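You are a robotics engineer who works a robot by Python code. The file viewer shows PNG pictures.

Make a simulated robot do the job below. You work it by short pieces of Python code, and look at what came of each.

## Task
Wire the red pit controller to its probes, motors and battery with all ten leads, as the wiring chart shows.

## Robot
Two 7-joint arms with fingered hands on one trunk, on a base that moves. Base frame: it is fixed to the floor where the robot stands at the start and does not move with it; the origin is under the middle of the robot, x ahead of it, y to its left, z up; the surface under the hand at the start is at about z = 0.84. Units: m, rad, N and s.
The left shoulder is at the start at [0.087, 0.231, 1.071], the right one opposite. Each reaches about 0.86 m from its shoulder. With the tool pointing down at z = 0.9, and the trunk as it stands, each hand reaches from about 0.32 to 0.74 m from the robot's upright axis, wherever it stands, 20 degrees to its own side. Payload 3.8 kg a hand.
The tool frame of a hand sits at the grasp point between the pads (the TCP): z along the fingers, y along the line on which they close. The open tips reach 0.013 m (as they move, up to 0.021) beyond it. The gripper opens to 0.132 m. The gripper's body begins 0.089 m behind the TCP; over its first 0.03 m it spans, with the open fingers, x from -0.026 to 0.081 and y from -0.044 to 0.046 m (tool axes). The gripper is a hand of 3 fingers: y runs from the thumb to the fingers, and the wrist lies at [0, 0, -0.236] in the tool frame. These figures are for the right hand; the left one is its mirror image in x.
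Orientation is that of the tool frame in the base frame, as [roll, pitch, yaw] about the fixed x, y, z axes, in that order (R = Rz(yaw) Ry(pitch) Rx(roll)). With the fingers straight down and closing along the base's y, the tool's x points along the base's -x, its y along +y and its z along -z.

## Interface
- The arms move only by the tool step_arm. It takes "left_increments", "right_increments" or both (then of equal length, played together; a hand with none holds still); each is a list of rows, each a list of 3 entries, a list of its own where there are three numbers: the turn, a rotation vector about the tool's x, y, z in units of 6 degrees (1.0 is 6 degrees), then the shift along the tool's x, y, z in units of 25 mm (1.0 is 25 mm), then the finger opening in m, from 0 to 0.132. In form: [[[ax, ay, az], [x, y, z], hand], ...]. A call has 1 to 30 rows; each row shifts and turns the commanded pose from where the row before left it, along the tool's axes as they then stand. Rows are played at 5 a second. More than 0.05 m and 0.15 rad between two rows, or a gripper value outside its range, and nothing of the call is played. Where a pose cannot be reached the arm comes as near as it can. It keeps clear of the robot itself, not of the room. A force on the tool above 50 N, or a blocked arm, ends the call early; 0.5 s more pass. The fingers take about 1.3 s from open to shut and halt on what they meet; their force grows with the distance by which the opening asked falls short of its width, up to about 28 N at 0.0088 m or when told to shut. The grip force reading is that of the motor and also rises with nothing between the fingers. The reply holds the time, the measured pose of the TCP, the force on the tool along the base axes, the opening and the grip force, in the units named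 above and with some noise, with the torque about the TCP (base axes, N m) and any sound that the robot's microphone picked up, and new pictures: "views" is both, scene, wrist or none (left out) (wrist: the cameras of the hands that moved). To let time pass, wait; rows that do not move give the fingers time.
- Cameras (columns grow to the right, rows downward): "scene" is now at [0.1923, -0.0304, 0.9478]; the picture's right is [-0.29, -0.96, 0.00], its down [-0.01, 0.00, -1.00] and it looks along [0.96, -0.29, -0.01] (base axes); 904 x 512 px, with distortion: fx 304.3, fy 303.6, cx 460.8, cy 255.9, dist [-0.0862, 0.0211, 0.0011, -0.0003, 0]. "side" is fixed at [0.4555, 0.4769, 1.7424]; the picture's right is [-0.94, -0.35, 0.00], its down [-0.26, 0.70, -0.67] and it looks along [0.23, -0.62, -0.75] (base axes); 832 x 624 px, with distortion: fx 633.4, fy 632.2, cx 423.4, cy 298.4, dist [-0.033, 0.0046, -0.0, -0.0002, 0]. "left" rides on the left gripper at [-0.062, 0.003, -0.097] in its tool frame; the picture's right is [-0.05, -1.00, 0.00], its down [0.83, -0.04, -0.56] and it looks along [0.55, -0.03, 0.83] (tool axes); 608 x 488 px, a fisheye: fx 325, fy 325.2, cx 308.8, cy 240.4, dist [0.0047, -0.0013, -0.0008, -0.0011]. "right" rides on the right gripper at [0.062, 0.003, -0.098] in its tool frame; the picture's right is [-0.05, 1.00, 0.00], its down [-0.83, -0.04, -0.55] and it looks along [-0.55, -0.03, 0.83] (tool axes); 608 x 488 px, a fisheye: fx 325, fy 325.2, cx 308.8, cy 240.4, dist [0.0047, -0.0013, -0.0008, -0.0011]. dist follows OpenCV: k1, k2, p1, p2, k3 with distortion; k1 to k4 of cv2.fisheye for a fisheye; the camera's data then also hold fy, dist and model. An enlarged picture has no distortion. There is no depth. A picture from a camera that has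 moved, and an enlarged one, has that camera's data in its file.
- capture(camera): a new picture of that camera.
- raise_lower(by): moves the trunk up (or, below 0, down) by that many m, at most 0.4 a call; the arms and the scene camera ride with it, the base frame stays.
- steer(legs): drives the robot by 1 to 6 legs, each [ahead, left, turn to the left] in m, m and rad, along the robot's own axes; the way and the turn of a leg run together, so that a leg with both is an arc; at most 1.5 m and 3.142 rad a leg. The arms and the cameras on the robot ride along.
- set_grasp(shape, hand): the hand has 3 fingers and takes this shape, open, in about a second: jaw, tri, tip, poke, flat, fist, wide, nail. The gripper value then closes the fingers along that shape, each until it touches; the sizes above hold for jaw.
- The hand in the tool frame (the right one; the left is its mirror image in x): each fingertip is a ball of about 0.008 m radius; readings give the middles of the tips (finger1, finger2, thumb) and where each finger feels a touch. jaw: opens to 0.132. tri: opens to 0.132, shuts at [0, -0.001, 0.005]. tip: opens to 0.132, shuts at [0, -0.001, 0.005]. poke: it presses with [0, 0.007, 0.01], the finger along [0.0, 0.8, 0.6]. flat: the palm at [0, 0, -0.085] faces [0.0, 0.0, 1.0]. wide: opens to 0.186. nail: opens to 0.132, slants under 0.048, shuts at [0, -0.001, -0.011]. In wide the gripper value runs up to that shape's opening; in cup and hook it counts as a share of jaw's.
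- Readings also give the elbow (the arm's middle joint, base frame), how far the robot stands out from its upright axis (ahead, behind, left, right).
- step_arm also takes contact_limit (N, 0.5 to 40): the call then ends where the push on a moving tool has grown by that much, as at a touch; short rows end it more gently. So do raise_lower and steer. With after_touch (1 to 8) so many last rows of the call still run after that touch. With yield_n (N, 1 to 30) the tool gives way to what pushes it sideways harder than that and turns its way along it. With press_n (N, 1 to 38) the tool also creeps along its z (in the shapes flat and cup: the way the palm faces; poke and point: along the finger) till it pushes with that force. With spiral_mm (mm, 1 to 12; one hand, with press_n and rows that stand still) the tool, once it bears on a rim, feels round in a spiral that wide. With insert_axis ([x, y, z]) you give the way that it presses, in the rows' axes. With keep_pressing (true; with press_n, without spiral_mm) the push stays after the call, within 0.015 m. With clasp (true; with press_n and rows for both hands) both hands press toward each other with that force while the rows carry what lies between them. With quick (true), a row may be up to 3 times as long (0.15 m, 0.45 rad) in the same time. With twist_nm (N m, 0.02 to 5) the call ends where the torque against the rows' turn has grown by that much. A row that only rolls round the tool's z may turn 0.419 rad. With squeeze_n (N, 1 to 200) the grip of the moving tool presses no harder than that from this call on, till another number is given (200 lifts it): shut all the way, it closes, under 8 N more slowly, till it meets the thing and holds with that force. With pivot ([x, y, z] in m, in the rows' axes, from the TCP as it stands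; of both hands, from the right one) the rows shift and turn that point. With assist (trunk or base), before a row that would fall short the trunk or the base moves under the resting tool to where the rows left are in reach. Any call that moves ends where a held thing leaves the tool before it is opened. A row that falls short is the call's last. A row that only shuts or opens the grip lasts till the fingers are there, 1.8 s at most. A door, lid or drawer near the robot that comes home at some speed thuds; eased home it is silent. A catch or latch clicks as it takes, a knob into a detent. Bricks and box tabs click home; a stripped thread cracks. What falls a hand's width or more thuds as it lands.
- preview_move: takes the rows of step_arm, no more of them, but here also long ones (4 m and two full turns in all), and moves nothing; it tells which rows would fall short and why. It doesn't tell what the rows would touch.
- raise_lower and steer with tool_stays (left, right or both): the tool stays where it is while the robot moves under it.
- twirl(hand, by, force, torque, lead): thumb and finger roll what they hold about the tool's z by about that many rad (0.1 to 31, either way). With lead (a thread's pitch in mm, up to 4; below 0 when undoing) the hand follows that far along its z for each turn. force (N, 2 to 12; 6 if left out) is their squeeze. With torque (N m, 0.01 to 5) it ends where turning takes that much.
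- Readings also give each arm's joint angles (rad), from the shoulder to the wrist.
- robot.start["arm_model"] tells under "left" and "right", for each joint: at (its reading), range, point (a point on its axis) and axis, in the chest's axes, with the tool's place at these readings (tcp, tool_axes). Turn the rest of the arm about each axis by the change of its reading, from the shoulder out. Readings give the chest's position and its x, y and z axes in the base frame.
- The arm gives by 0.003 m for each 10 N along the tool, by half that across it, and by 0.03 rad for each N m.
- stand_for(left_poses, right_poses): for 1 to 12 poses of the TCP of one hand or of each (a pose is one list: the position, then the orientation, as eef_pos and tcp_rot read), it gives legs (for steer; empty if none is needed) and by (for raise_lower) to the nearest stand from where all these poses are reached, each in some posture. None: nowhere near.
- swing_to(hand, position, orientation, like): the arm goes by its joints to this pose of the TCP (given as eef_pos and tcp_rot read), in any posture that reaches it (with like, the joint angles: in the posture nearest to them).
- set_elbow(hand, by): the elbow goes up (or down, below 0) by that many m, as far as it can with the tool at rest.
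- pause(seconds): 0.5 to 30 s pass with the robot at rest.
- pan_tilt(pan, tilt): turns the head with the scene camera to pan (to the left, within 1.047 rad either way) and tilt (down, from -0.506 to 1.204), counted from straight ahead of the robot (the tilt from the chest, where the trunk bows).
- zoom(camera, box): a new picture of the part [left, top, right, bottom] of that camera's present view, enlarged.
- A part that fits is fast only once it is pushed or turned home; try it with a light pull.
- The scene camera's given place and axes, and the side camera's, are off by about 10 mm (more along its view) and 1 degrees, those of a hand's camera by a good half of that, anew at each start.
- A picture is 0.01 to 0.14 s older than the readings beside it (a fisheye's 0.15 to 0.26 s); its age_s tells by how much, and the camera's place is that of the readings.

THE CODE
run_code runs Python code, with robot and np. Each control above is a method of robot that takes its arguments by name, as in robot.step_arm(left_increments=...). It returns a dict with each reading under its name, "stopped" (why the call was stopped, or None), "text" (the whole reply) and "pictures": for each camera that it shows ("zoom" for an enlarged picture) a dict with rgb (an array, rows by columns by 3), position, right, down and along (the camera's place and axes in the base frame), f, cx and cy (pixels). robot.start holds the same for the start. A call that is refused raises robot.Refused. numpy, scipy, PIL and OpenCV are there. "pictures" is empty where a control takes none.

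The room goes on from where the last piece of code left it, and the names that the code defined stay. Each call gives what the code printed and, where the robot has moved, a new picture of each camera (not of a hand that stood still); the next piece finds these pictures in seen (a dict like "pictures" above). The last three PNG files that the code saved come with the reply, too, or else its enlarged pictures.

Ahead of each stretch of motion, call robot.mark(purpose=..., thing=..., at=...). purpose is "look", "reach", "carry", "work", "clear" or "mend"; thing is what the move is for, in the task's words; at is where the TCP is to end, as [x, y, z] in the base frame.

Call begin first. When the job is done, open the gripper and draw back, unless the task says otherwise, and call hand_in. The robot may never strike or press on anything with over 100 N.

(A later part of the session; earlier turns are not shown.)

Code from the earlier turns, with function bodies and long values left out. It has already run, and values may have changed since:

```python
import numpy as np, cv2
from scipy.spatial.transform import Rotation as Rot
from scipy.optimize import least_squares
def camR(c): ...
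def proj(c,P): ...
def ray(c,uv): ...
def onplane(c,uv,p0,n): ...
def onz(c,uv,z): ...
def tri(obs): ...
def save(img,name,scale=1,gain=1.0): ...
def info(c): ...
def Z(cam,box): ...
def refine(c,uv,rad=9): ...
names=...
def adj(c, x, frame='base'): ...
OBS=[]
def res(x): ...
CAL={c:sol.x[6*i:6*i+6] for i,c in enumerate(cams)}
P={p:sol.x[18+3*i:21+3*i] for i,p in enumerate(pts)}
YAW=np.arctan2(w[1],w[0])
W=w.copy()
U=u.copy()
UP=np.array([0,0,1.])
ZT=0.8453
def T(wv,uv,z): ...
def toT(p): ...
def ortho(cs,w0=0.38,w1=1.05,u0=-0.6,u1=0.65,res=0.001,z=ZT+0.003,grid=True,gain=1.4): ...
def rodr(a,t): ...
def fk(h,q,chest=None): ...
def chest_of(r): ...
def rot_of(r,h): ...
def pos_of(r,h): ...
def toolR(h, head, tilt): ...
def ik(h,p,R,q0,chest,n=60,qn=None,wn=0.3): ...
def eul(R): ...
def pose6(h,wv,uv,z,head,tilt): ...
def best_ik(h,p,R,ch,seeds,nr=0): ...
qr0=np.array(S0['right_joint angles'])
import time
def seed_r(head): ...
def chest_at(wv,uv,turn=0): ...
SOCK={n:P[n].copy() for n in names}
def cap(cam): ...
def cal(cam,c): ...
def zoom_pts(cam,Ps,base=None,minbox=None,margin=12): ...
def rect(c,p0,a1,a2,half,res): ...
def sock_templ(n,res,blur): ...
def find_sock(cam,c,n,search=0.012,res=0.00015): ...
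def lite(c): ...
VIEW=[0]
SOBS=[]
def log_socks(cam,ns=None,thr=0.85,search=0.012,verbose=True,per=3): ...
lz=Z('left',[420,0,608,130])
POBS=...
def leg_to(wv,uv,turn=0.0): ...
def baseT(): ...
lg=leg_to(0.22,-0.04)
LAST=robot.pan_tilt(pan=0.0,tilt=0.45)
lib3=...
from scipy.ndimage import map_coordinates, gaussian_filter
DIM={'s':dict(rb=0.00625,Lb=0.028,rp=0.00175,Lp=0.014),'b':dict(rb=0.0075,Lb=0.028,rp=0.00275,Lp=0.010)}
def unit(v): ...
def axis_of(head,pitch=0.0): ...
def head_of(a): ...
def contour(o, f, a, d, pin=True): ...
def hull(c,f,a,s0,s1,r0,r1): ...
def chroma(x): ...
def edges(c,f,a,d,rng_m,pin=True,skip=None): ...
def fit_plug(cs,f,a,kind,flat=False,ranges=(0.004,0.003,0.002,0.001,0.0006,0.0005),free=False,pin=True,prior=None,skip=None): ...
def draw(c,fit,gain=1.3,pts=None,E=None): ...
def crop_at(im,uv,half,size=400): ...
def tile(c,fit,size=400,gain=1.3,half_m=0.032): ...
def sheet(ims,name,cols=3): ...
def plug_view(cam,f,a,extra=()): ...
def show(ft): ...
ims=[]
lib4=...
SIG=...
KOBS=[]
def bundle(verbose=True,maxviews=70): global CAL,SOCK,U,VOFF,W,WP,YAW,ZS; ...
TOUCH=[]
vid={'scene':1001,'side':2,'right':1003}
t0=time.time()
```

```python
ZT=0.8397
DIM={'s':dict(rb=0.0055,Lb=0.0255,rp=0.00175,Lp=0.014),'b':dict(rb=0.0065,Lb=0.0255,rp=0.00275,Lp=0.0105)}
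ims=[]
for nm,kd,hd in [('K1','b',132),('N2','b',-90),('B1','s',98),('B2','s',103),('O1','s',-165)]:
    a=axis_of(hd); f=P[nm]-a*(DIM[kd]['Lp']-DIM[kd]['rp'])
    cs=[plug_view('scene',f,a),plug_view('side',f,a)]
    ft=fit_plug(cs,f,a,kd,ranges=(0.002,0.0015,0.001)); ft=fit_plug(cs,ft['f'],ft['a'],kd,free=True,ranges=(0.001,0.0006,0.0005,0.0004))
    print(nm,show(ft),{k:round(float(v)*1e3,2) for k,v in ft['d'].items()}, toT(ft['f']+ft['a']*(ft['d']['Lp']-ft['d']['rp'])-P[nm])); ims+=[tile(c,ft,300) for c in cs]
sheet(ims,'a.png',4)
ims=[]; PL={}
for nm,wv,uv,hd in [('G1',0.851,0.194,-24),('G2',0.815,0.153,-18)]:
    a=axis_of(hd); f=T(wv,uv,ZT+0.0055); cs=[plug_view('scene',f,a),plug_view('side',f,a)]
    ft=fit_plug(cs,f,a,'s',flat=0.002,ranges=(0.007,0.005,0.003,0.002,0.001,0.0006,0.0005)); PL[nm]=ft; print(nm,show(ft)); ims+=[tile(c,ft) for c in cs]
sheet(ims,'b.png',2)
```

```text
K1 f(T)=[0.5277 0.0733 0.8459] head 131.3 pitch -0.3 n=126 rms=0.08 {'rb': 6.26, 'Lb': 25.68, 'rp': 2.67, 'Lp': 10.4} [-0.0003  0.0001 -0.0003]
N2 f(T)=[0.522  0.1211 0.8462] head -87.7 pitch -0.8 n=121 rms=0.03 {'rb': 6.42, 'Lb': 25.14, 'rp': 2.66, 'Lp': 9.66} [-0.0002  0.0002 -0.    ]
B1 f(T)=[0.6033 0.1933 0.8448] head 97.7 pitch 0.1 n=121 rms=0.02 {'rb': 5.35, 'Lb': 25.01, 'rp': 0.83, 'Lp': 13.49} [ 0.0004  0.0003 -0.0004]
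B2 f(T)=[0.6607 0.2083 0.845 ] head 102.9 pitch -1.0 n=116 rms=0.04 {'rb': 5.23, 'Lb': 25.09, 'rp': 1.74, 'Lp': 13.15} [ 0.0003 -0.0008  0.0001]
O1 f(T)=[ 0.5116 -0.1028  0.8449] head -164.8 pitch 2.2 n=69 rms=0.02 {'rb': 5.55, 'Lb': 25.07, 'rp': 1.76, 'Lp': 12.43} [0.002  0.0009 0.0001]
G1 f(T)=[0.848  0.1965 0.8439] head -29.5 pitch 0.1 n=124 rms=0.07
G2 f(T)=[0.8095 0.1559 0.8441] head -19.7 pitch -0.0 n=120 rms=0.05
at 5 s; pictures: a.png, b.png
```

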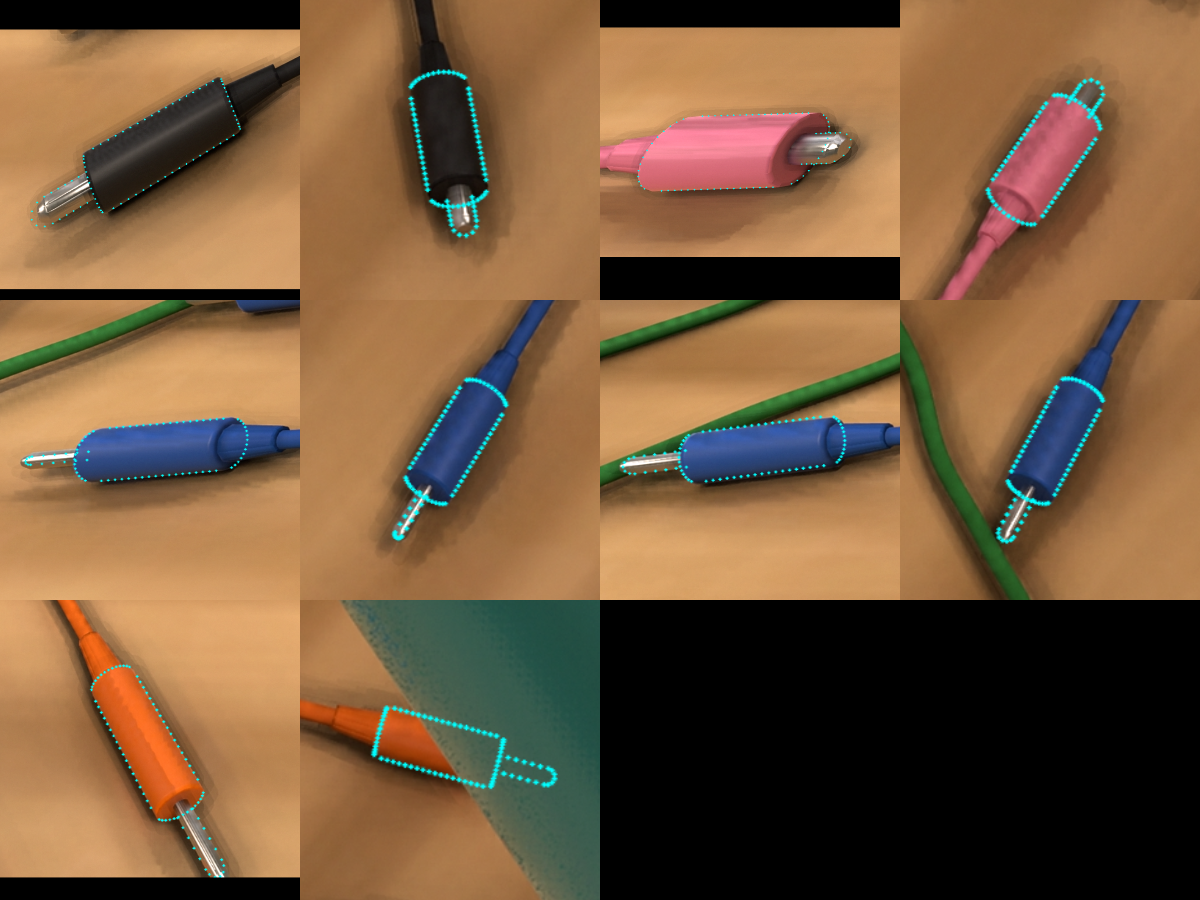

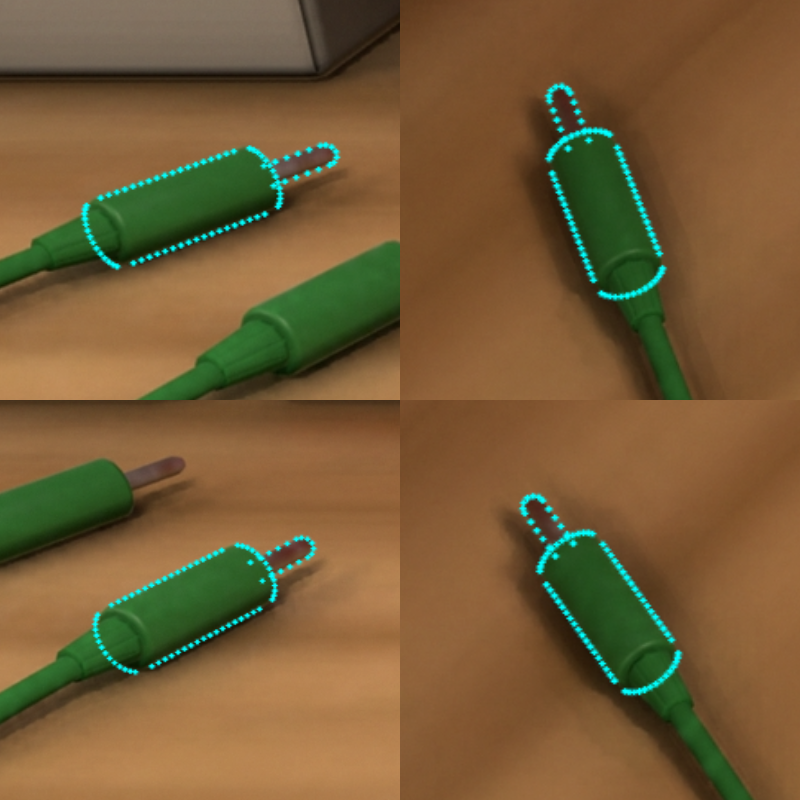

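```python
DIM={'s':dict(rb=0.00538,Lb=0.0252,rp=0.00175,Lp=0.0138),'b':dict(rb=0.0064,Lb=0.0252,rp=0.0027,Lp=0.0101)}
def mk(purpose,thing,p): robot.mark(purpose=purpose,thing=thing,at=[float(x) for x in p])
g=PL['G1']; Rg=toolR('left',head_of(g['a'])[0],22); pg=g['f']-g['a']*0.015
hov=pg+UP*0.075-g['a']*0.02
mk('reach','green lead, first plug',hov)
LAST=robot.set_grasp(shape='tip',hand='left'); print(LAST['text'])
def seed(h,head):
    if h=='right': return seed_r(head)
    return [[s[0],s[1],s[2],s[3],s[4],s[5],-s[6]] for s in seed_r(-head)]
ch=chest_of(LAST)
for nm,p,R in [('hov',hov,Rg),('pg',pg+UP*0.007,Rg),('ins',SOCK['BEEF']-W*0.02,toolR('left',0,22)),('6',SOCK['6']-W*0.02,toolR('left',0,22))]:
    for q0 in [LAST['left_joint angles']]+seed('left',-20):
        q,e,mg,el=ik('left',p,R,q0,ch,n=80); print(nm,np.round(q,2),round(e,4),round(mg,2),toT(el))
save(cap('left')['rgb'],'a.png')
```

```text
time_s: 6.3
left_eef_pos: [0.4916, -0.1749, 1.3336]
left_tcp_rot: [3.139, 0.001, 2.866]
left_wrist_force: [-0.3, -0.4, 0.2]
left_torque: [-0.03, 0.01, -0.02]
left_width: 0.1323
left_gripper_force: 0.1
left_shape: tip
left_fingertips: [[-0.0123, 0.0741, 0.005], [0.0124, 0.074, 0.0055], [-0.0001, -0.0749, 0.0045]]
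left_joint angles: [2.615, 0.745, -1.182, 1.37, -0.766, 2.012, -0.089]
left_elbow: [0.5236, 0.0856, 1.4242]
right_eef_pos: [0.3742, -0.5761, 1.2118]
right_tcp_rot: [3.141, -0.001, 2.864]
right_wrist_force: [0.0, 0.8, -0.4]
right_torque: [-0.04, 0.02, 0.02]
right_width: 0.1319
right_gripper_force: 0.1
right_shape: jaw
right_fingertips: [[0.0119, 0.0733, 0.0048], [-0.0124, 0.0737, 0.0054], [-0.0001, -0.0746, 0.0045]]
right_joint angles: [0.698, 2.534, -0.243, 1.808, -0.635, 1.642, 1.716]
right_elbow: [0.0849, -0.5196, 1.4007]
trunk travel left (down, up): [-0.45, 0.032]
robot x, y, heading: [0.1967, -0.0953, -0.272]
stands out: [0.392, 0.28, 0.332, 0.509]
chest position: [0.2078, -0.0995, 1.1547]
chest axes: [[0.9286, -0.2627, -0.2621], [0.2722, 0.9622, 0.0], [0.2522, -0.0714, 0.965]]
head pan, tilt: [0.0, 0.452]
hov [ 1.63  1.22 -1.41  1.6  -1.56  1.01  1.8 ] 0.0 0.92 [0.4994 0.4264 1.1908]
hov [ 1.49  1.19 -1.2   1.59 -1.64  1.11  1.79] 0.0 0.9 [0.4975 0.43   1.1631]
hov [ 1.67  1.22 -1.47  1.6  -1.54  0.98  1.8 ] 0.0 0.92 [0.5    0.4248 1.1984]
pg [ 1.53  1.1  -1.43  1.47 -1.63  0.91  1.78] 0.0 1.05 [0.5183 0.4068 1.152 ]
pg [ 1.4   1.07 -1.22  1.47 -1.73  1.02  1.77] 0.0 0.99 [0.5128 0.4103 1.124 ]
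pg [ 1.65  1.1  -1.62  1.47 -1.53  0.81  1.78] 0.0 0.94 [0.5238 0.3999 1.1771]
ins [ 1.58  1.12 -1.44  1.19 -1.61  0.99  2.03] 0.0 0.97 [0.518  0.4075 1.1665]
ins [ 1.46  1.09 -1.21  1.19 -1.74  1.09  2.02] 0.0 0.91 [0.5143 0.4107 1.1408]
ins [ 1.68  1.12 -1.63  1.19 -1.51  0.91  2.03] 0.0 0.94 [0.5216 0.4019 1.1863]
6 [ 1.81  0.42 -1.54  0.97 -1.75  1.13  2.58] 0.0 0.43 [0.5929 0.1906 1.1613]
6 [ 1.73  0.41 -1.36  0.97 -1.9   1.22  2.55] 0.0 0.45 [0.5917 0.1946 1.1387]
6 [ 1.75  0.42 -1.4   0.97  1.27 -1.21 -0.59] 0.0 0.8 [0.5921 0.1939 1.1432]
at 6 s; pictures: scene, side, a.png
```

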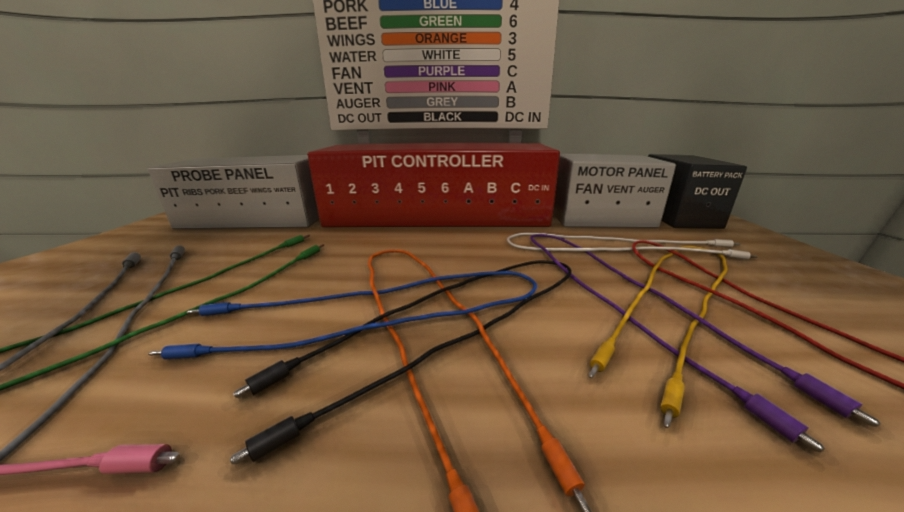

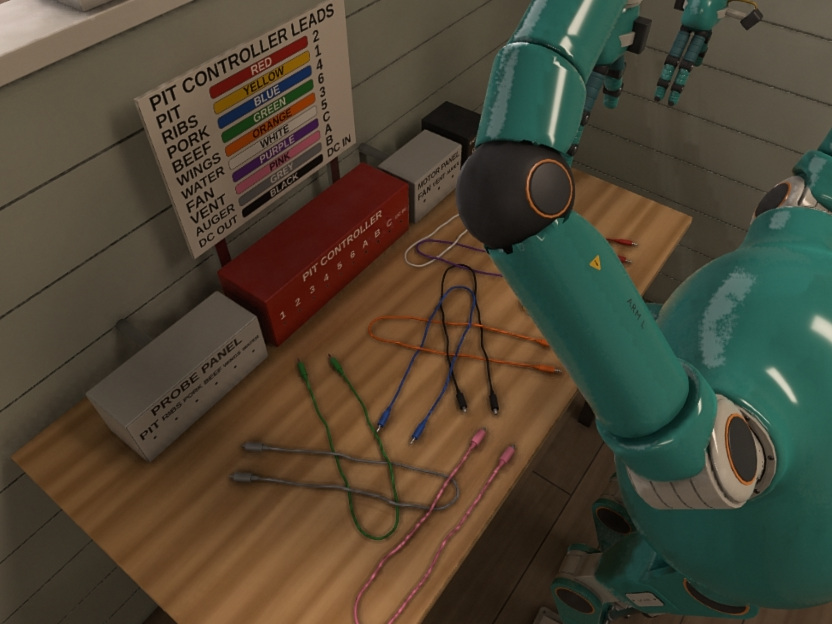

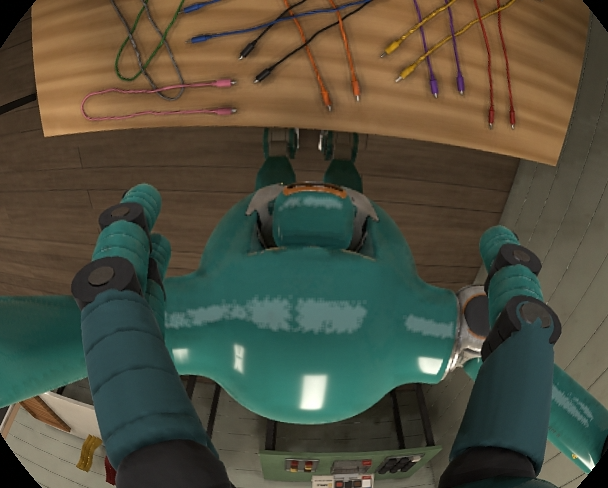

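```python
lib5=r'''
from scipy.interpolate import PchipInterpolator, CubicSpline
def ht_of(h,R,near=0.0):
    y=R[:,1] if h=='right' else -R[:,1]     # the hand's left
    head=np.degrees(np.arctan2(-(y@W),y@U)); head+=360*np.round((near-head)/360)
    F=axis_of(head); z=R[:,2]; tilt=np.degrees(np.arctan2(z@F,-z[2]))
    return head,tilt,Rot.from_matrix(toolR(h,head,tilt).T@R).as_rotvec()
HEAD={'left':-180.0,'right':0.0}; GRIP={'left':0.132,'right':0.132}
def cur(h):
    R=rot_of(LAST,h); hd,ti,dl=ht_of(h,R,HEAD[h]); return pos_of(LAST,h),R,hd,ti,dl
def rows_from(poses,p0,R0):
    rows=[]; p,R=p0,R0
    for pk,Rk,gk in poses:
        rows.append([[float(x) for x in Rot.from_matrix(R.T@Rk).as_rotvec()/np.radians(6)],[float(x) for x in R.T@(pk-p)/0.025],float(np.clip(gk,0,0.132))]); p,R=pk,Rk
    return rows
def path(h,wps,vmax=0.04,wmax=0.135,n=None,ease=True,start=None):
    # wps: (p, head, tilt, grip[, extra rotation]); None keeps going evenly
    p0,R0,h0,t0,d0=start or cur(h); K=[np.concatenate([p0,[h0,t0,GRIP[h]],d0])]
    for wp in wps: K.append(np.concatenate([wp[0],[wp[1],wp[2],wp[3]],wp[4] if len(wp)>4 else np.zeros(3)]))
    K=np.array(K,float); seg=np.maximum(np.maximum(np.linalg.norm(np.diff(K[:,:3],axis=0),axis=1)/vmax,np.radians(np.hypot(np.diff(K[:,3]),np.diff(K[:,4])))/wmax),0.3)
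    s=np.concatenate([[0],np.cumsum(seg)]); sp=PchipInterpolator(s,np.column_stack([toT(K[:,:3]),K[:,3:]]))
    ss=np.linspace(0,s[-1],600); V=sp(ss); cost=np.maximum(np.maximum(np.linalg.norm(np.diff(V[:,:3],axis=0),axis=1)/vmax,np.radians(np.hypot(np.diff(V[:,3]),np.diff(V[:,4])))/wmax),1e-5)
    cum=np.concatenate([[0],np.cumsum(cost)]); N=n or max(1,int(np.ceil(cum[-1]+(1.0 if ease and cum[-1]>1 else 0))))
    wts=np.ones(N)
    if ease and N>=3: wts[0]=0.55; wts[-1]=0.45
    tk=np.interp(np.cumsum(wts)/wts.sum()*cum[-1],cum,ss); out=[]
    for v in sp(tk): out.append((T(*v[:3]),toolR(h,v[3],v[4])@Rot.from_rotvec(v[6:9]).as_matrix(),v[5]))
    return rows_from(out,p0,R0),out,K[-1][3]
def brief(r,h):
    R=rot_of(r,h); hd,ti,dl=ht_of(h,R,HEAD[h]); F=np.array(r[h+'_wrist_force'])
    print('t=%.1f %s T=%s head %.1f tilt %.1f roll %s F(w,u,z)=%s width %.4f gf %.1f q=%s stop=%s'%(r['time_s'],h,toT(pos_of(r,h)),hd,ti,np.round(np.degrees(dl),1),np.round(toT(F),1),r[h+'_width'],r[h+'_gripper_force'],np.round(r[h+'_joint angles'],2),r['stopped']))
    known=('time_s','left_eef','right_eef','left_tcp','right_tcp','left_wrist','right_wrist','left_torque','right_torque','left_width','right_width','left_gripper','right_gripper','left_shape','right_shape','left_fingertips','right_fingertips','left_joint','right_joint','left_elbow','right_elbow','trunk travel','robot x','stands out','chest ','head pan')
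    for l in r['text'].split('\n'):
        if not l.startswith(known): print('   >',l)
def step(h,rows,head=None,quiet=False,**kw):
    global LAST
    for i in range(0,len(rows),30):
        LAST=robot.step_arm(**{h+'_increments':rows[i:i+30]},**kw)
        GRIP[h]=rows[i:i+30][-1][2]
        HEAD[h]=ht_of(h,rot_of(LAST,h),head if head is not None else HEAD[h])[0]
        if not quiet: brief(LAST,h)
        if LAST['stopped']: break
    return LAST
def preview(h,rows):
    r=robot.preview_move(**{h+'_increments':rows[:30]}); return r['text']
def sim(h,poses,q0=None,chest=None):
    q=np.array(q0 if q0 is not None else LAST[h+'_joint angles']); ch=chest or chest_of(LAST); worst=9; em=0
    for p,R,_ in poses:
        q,e,mg,el=ik(h,p,R,q,ch,n=14,wn=0.1); worst=min(worst,mg); em=max(em,e)
    return q,round(em,4),round(worst,2)
'''
open('lib5.py','w').write(lib5); exec(lib5)
print(cur('left')[2:])
hd=head_of(g['a'])[0]
rows,ps,he=path('left',[(T(0.70,0.16,1.09),-95,10,0.075),(hov,hd,22,0.034)])
print(len(rows)); print(preview('left',rows)); print(sim('left',ps))
for p,R,gg in ps: print(toT(p),np.round(ht_of('left',R,-90)[:2],1),round(gg,3))
```

```text
(np.float64(-179.28017358416233), np.float64(-0.05729616464814538), array([-0.0026,  0.    ,  0.    ]))
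21
every row is in reach
left fingertips at the last pose, as now bent (base frame): [[0.785, -0.073, 0.909], [0.8, -0.089, 0.918], [0.9, 0.023, 0.914]]
(array([ 1.8017,  1.2228, -1.6695,  1.5954, -1.4517,  0.8834,  1.7889]), np.float64(0.0), np.float64(0.03))
[ 0.5306 -0.0156  1.321 ] [-175.1    0.3] 0.129
[0.5477 0.0063 1.2983] [-167.6    1. ] 0.124
[0.5646 0.0274 1.2758] [-160.1    1.7] 0.119
[0.5812 0.0475 1.2535] [-152.5    2.5] 0.113
[0.5975 0.0666 1.2314] [-145.     3.4] 0.108
[0.6137 0.0845 1.2096] [-137.5    4.3] 0.103
[0.6295 0.1012 1.188 ] [-130.     5.2] 0.098
[0.6451 0.1166 1.1665] [-122.5    6.2] 0.093
[0.6604 0.1306 1.1453] [-114.9    7.2] 0.088
[0.6755 0.143  1.1244] [-107.4    8.2] 0.083
[0.6904 0.1538 1.1036] [-99.9   9.3] 0.078
[0.7049 0.163  1.083 ] [-92.5  10.4] 0.073
[0.7192 0.1716 1.0627] [-85.   11.5] 0.069
[0.7333 0.1799 1.0427] [-77.5  12.8] 0.064
[0.7471 0.1876 1.0228] [-70.   14.1] 0.059
[0.7606 0.1946 1.0032] [-62.6  15.4] 0.054
[0.7738 0.2009 0.9839] [-55.1  16.8] 0.05
[0.7868 0.2061 0.9648] [-47.7  18.3] 0.045
[0.7996 0.2102 0.9459] [-40.3  19.8] 0.041
[0.812  0.213  0.9272] [-32.9  21.3] 0.036
[0.8176 0.2138 0.9189] [-29.5  22. ] 0.034
at 6 s; pictures: scene, side
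```

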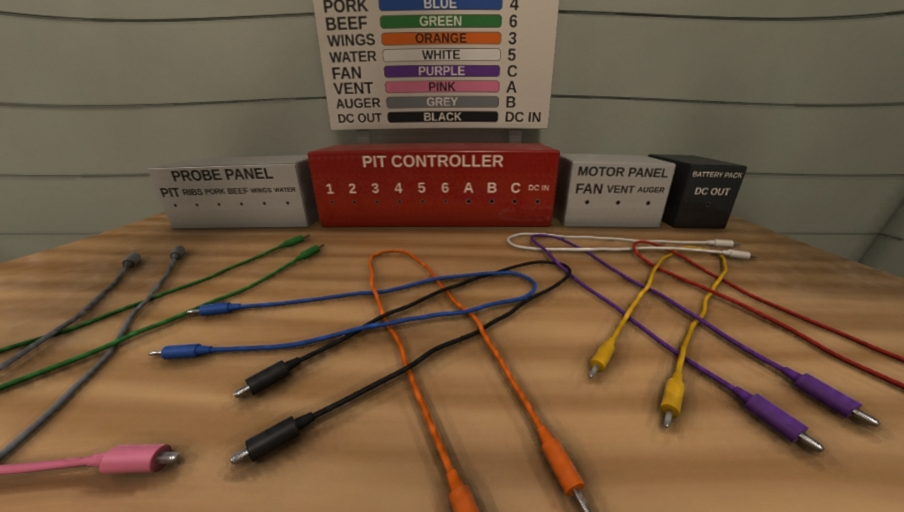

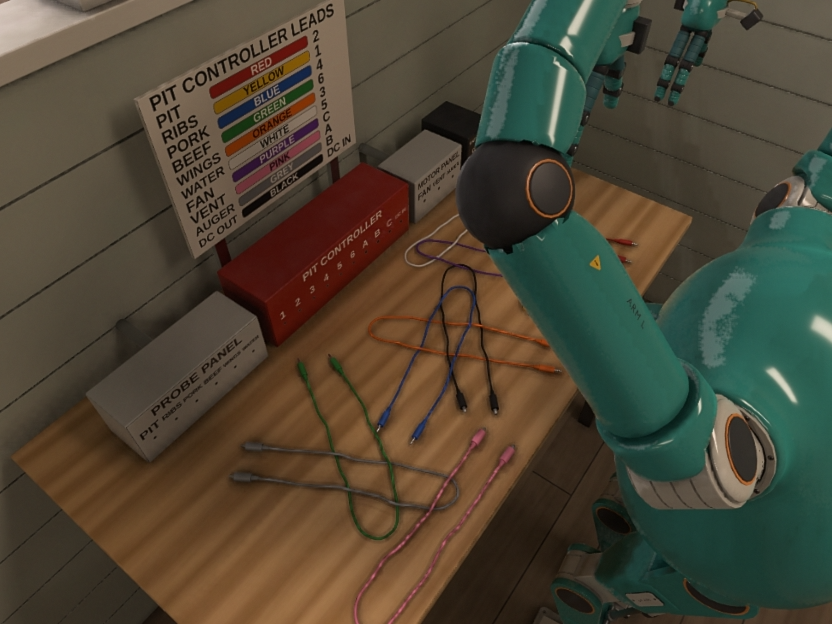

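```python
mk('reach','green lead, first plug',hov)
r=step('left',rows,head=he); print(r['left_fingertips'], r['chest position'], r['left_elbow'])
log_socks('left'); log_socks('scene');
a=zoom_pts('scene',[hov+UP*0.12,hov-UP*0.08,hov+U*0.08,hov-U*0.1]); save(a['rgb'],'a.png',gain=1.4)
a=zoom_pts('side',[hov+UP*0.12,hov-UP*0.08,hov+U*0.08,hov-U*0.1]); save(a['rgb'],'b.png',gain=1.6)
```

```text
t=10.9 left T=[0.8183 0.2126 0.9178] head -29.7 tilt 21.9 roll [-0.4 -0.  -0.2] F(w,u,z)=[ 0.6  1.  -0.1] width 0.0342 gf 0.1 q=[ 1.97  1.18 -1.94  1.57 -1.3   0.75  1.73] stop=None
   > left joints allow a turn about the tool's z of: [4.712, -1.571]
[[-0.0121, 0.0252, 0.0051], [0.0124, 0.0254, 0.005], [-0.0004, -0.0246, 0.0031]] [0.2056, -0.0989, 1.1558] [0.5994, 0.2382, 1.2544]
left BEEF(-4.9,7.3|0.98) WINGS(-3.1,7.2|0.98) 1(1.6,7.0|0.98) 2(3.0,7.0|0.97)
scene PIT(-0.2,-0.0|0.99) RIBS(-0.2,-0.1|0.99) PORK(-0.1,-0.1|0.99) BEEF(-0.2,-0.1|0.99) 1(-0.1,-0.1|0.98) 2(-0.2,-0.1|0.98) 3(-0.2,-0.1|0.98) 4(-0.1,-0.1|0.98) 5(-0.2,-0.1|0.98) 6(-0.2,-0.1|0.98) A(-0.1,-0.1|0.99) B(-0.1,-0.1|0.99) C(-0.0,-0.2|0.98) DCIN(-0.0,-0.1|0.99) FAN(-0.1,-0.1|0.99) VENT(-0.2,-0.1|0.99) AUGER(-0.2,-0.2|0.99) DCOUT(-0.1,-0.1|0.88)
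at 11 s; pictures: scene, left, side, a.png, b.png
```

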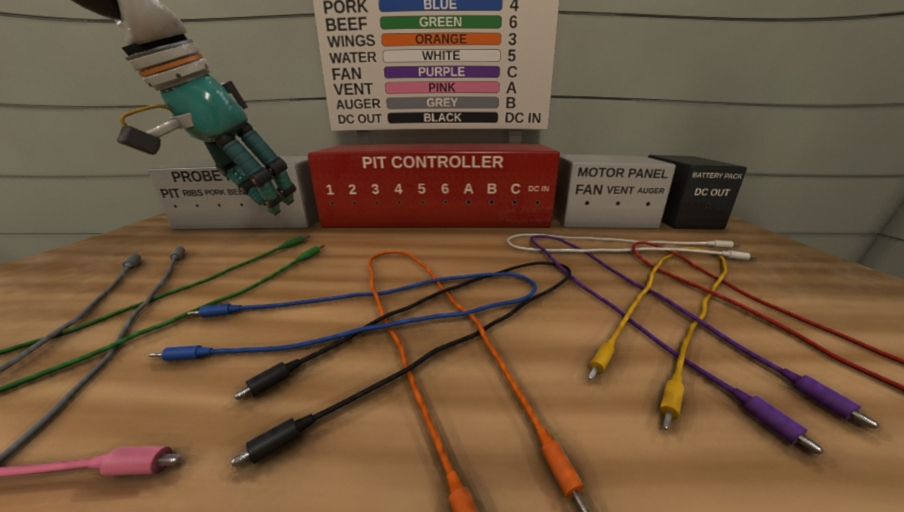

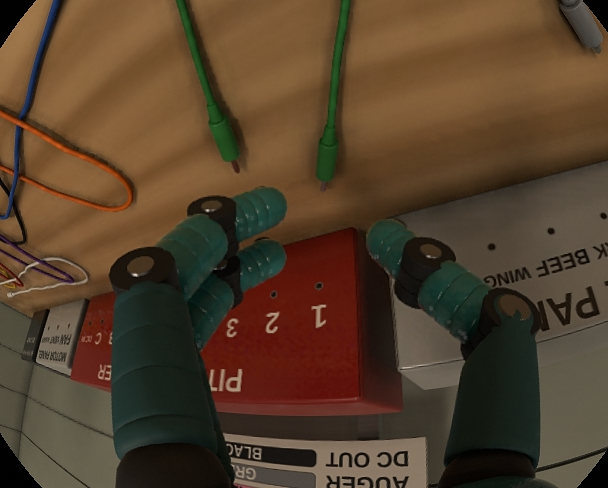

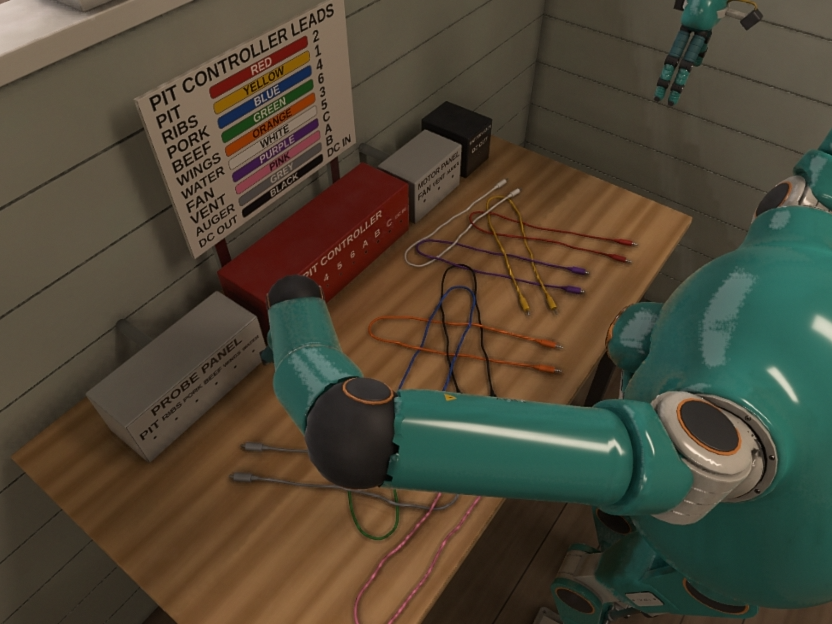

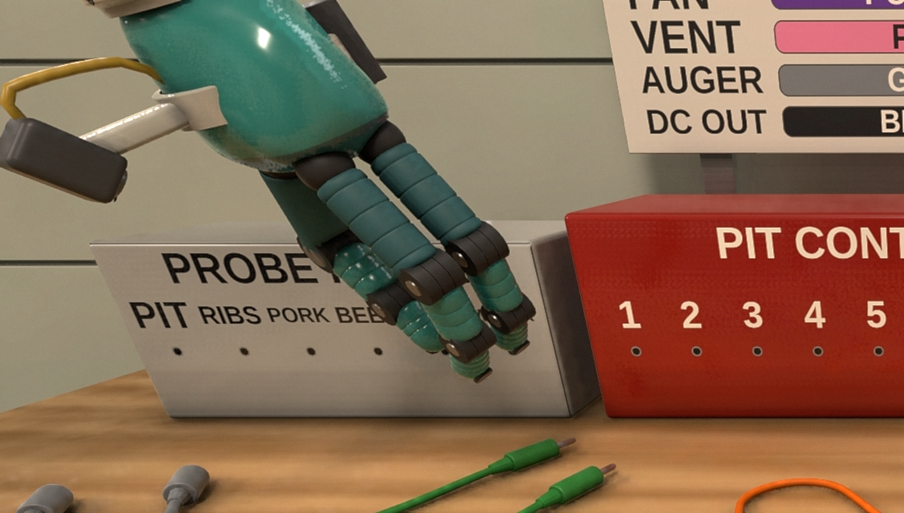

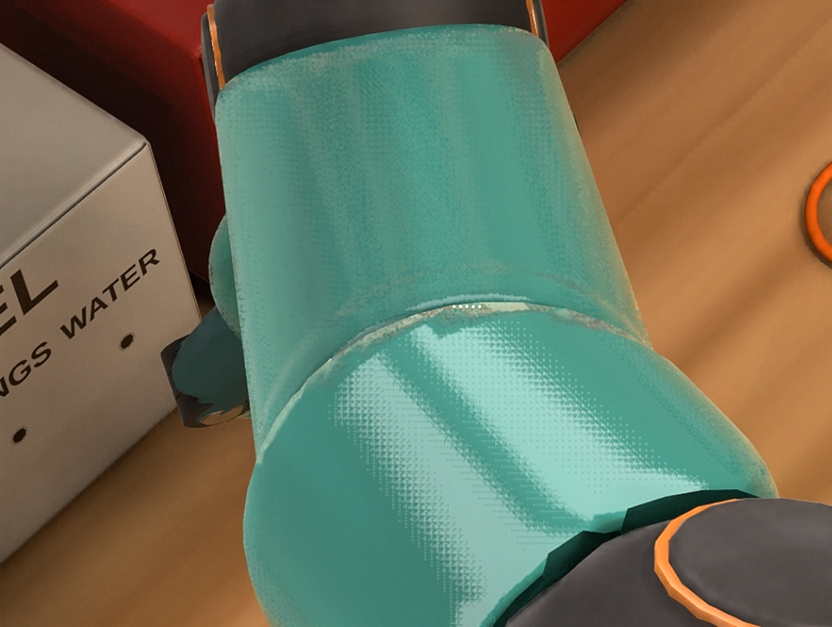

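```python
bundle()
log_socks('left',thr=0.85); 
pt,Rt,_,_,_=cur('left'); tips=pt+np.array(LAST['left_fingertips'])@Rt.T
a=cal('scene',zoom_pts('scene',[tips[0]+UP*0.06,tips[0]-UP*0.02,tips[2]+U*0.02,tips[1]-U*0.02])); save(draw(a,None,1.8,tips),'a.png')
b=cal('left',zoom_pts('left',tips,margin=50)); save(draw(b,None,1.8,tips),'b.png',scale=1.5)
ch=chest_at(0,0)
for tilt in (0,):
  for d in (0.55,0.58,0.605,0.63,0.66):
    s=''
    for uu in (0.15,0.1,0.05,0,-0.1,-0.2,-0.3,-0.4,-0.45,-0.5,-0.55):
        bb=best_ik('right',T(d,uu,0.892),toolR('right',0,tilt),ch,[qr0,[1.5,1.2,-0.8,1.0,-0.5,1.2,1.5]])
        s+=' %5.2f:%s'%(uu,'  - ' if bb is None else '%.2f'%bb[1])
    print(d,s)
```

```text
rms 0.49 max 4.0  yaw -16.561 WP 0.9096(1.5) ZS 0.8845(1.7)
scene [11.4  6.5  7.1  4.9  7.5  5.1] +- [1.  1.4 1.3 2.6 1.3 0.6]
side [-8.5 -1.3 -5.  -6.7 14.8  2.2] +- [2.6 2.4 3.2 1.9 1.7 1.6]
right [ 1.6 -4.   0.4 -6.4 -2.7  6.9] +- [1.3 1.6 2.1 2.4 1.  1.4]
left [-5.8 -5.5 -3.7 -5.8 -7.2 -0.9] +- [1.6 2.  1.5 3.7 2.9 2. ]
left BEEF(-0.1,0.2|0.98) WINGS(-0.1,0.1|0.97) 1(0.0,0.1|0.98) 2(-0.0,0.2|0.98) C(-1.0,0.1|0.97) DCIN(-1.3,0.0|0.97) FAN(-1.8,0.1|0.97) VENT(-2.4,0.0|0.98)
0.55   0.15:  -   0.10:0.48  0.05:0.42  0.00:0.41 -0.10:0.46 -0.20:0.60 -0.30:0.68 -0.40:0.66 -0.45:0.65 -0.50:0.64 -0.55:0.61
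0.58   0.15:  -   0.10:  -   0.05:0.57  0.00:0.53 -0.10:0.57 -0.20:0.68 -0.30:0.66 -0.40:0.64 -0.45:0.63 -0.50:0.61 -0.55:0.50
0.605   0.15:  -   0.10:  -   0.05:0.29  0.00:0.62 -0.10:0.67 -0.20:0.66 -0.30:0.65 -0.40:0.62 -0.45:0.60 -0.50:0.53 -0.55:  - 
0.63   0.15:  -   0.10:  -   0.05:  -   0.00:0.16 -0.10:0.62 -0.20:0.63 -0.30:0.62 -0.40:0.59 -0.45:0.46 -0.50:  -  -0.55:  - 
0.66   0.15:  -   0.10:  -   0.05:  -   0.00:  -  -0.10:0.26 -0.20:0.58 -0.30:0.55 -0.40:  -  -0.45:  -  -0.50:  -  -0.55:  -
at 11 s; pictures: a.png, b.png
```

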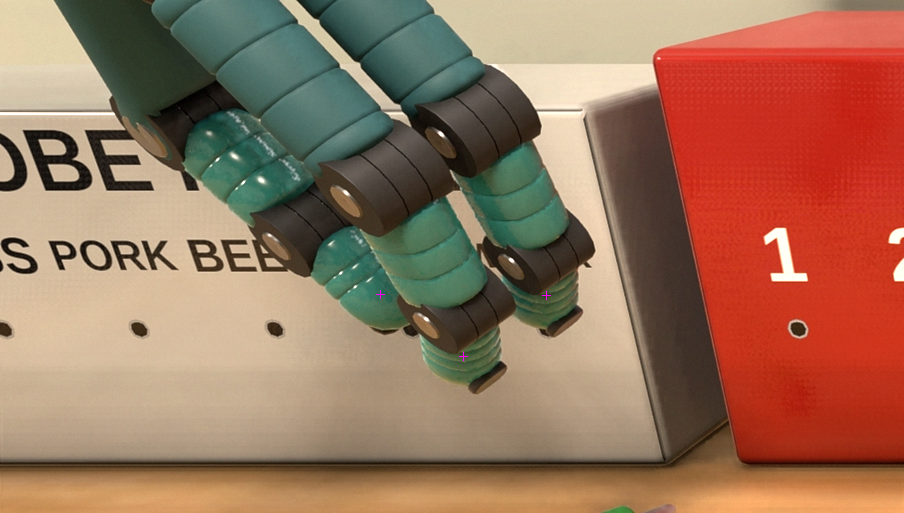

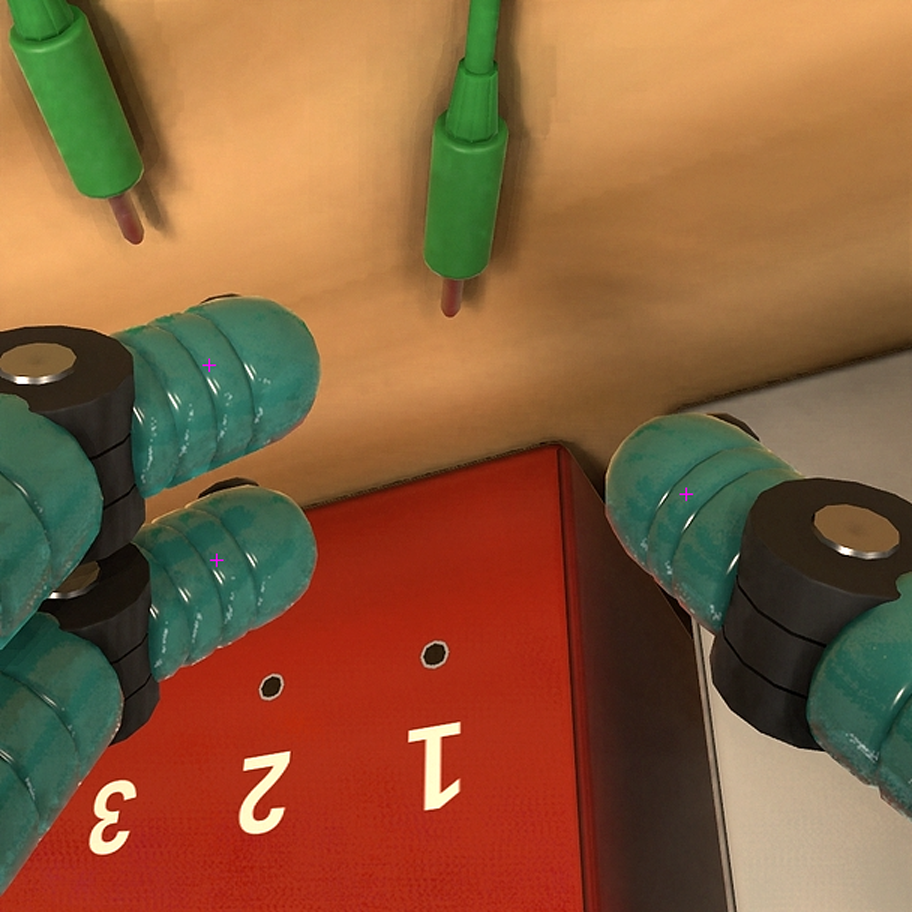

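```python
for nm,ub,ua in [('rear distal pin',(38,362),(425,320)),('thumb distal pin',(856,530),(277,245)),('front distal pin',(68,578),(510,266)),('rear ball',(250,365),(455,357)),('front ball',(257,548),(538,300)),('thumb ball',(678,487),(372,298))]:
    p,e=tri([(b,np.array(ub)/1.5),(a,ua)]); print(nm,(p-pt)@Rt*1e3,np.round(e,4))
lv=cap('left'); lc=cal('left',lv)
sv=cal('scene',zoom_pts('scene',[hov+UP*0.12,hov-UP*0.08,hov+U*0.08,hov-U*0.1]))
for nm,ul,us in [('rear prox pin',(141,266),(420,288)),('thumb prox pin',(513,308),(318,242))]:
    p,e=tri([(lc,ul),(sv,us)]); print(nm,(p-pt)@Rt*1e3,np.round(e,4))
print('cam in tool',(lc['position']-pt)@Rt)
for nm in ('G1','G2'):
    g=PL[nm]; cs=[plug_view(c,g['f'],g['a']) for c in ('left','scene')]
    ft=fit_plug(cs,g['f'],g['a'],'s',ranges=(0.004,0.003,0.002,0.001,0.0006,0.0005)); print(nm,show(ft)); PL[nm]=ft
    ft2=fit_plug(cs[:1],ft['f'],ft['a'],'s',ranges=(0.001,0.0006,0.0005)); print('  left only',show(ft2))
    ims=[tile(c,ft) for c in cs]
sheet(ims,'a.png')
```

```text
rear distal pin [-19.0415  37.2399 -10.6533] [0.0009 0.0009]
thumb distal pin [ -9.1053 -34.2276 -15.3765] [0.0003 0.0003]
front distal pin [  4.0659  37.3584 -10.0065] [0.0002 0.0002]
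rear ball [-11.9676  21.1085   6.0362] [0.0002 0.0002]
front ball [11.8931 21.0249  6.745 ] [0. 0.]
thumb ball [ -2.5396 -23.2143   1.9178] [0.0006 0.0006]
rear prox pin [-19.0749  48.1077 -41.0948] [0.0002 0.0002]
thumb prox pin [ -8.5806 -51.4223 -45.7468] [0.0031 0.0031]
cam in tool [-0.0675  0.0082 -0.0979]
G1 f(T)=[0.8514 0.1983 0.8445] head -29.9 pitch -0.1 n=122 rms=0.04
  left only f(T)=[0.8524 0.1978 0.8436] head -29.9 pitch 0.3 n=61 rms=0.03
G2 f(T)=[0.8128 0.1573 0.8447] head -20.0 pitch 0.2 n=122 rms=0.05
  left only f(T)=[0.8123 0.1579 0.8456] head -20.5 pitch -0.9 n=61 rms=0.04
at 11 s; pictures: a.png
```

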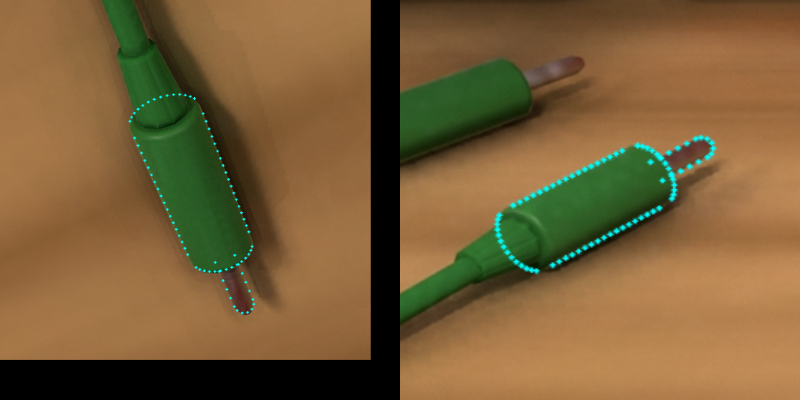

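```python
ZT=0.8395
g=PL['G1']; mk('reach','green lead, first plug',g['f']-g['a']*0.021+UP*0.008)
lg=leg_to(0.28,-0.06); lg[2]=0.0; print(lg)
LAST=robot.steer(legs=[lg],tool_stays='left'); brief(LAST,'left'); print(baseT(),LAST['chest position'])
log_socks('left'); log_socks('scene');
for nm in ('G1',):
    g=PL[nm]; cs=[plug_view(c,g['f'],g['a']) for c in ('left','scene')]
    ft=fit_plug(cs,g['f'],g['a'],'s'); print(nm,show(ft)); PL[nm]=ft
```

```text
[0.06408375206226409, -0.025266465134174344, 0.0]
t=13.0 left T=[0.8167 0.2154 0.9175] head -29.7 tilt 21.8 roll [-0.3 -0.  -0.1] F(w,u,z)=[1.  0.1 0.3] width 0.0341 gf 0.0 q=[ 2.01  1.38 -1.99  1.85 -1.45  0.72  1.86] stop=None
[ 0.2787 -0.0579  0.5753] [0.261, -0.1398, 1.1545]
left BEEF(0.2,-1.3|0.97) WINGS(-0.1,-1.2|0.97) 1(-1.4,-1.1|0.97) 2(-1.9,-1.1|0.97) C(-7.0,-0.6|0.96) DCIN(-8.1,-0.6|0.97) FAN(-10.8,-0.6|0.97)
scene PIT(0.1,-0.3|0.99) RIBS(0.1,-0.3|0.99) PORK(0.1,-0.3|0.99) BEEF(0.1,-0.4|0.93) WATER(-0.0,-0.3|0.97) 1(0.0,-0.3|0.98) 2(0.0,-0.3|0.98) 3(-0.0,-0.3|0.98) 4(0.0,-0.4|0.98) 5(-0.0,-0.3|0.98) 6(-0.0,-0.3|0.98) A(-0.0,-0.3|0.99) B(-0.0,-0.3|0.99) C(0.0,-0.3|0.98) DCIN(0.0,-0.3|0.99) FAN(0.0,-0.3|0.98) VENT(0.1,-0.3|0.98) AUGER(0.1,-0.3|0.99) DCOUT(0.1,-0.3|0.88)
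G1 f(T)=[0.8501 0.1975 0.8452] head -29.9 pitch 0.0 n=108 rms=0.05
at 13 s; pictures: scene, right, side, 186_zoom.png, 188_zoom.png, 190_zoom.png
```

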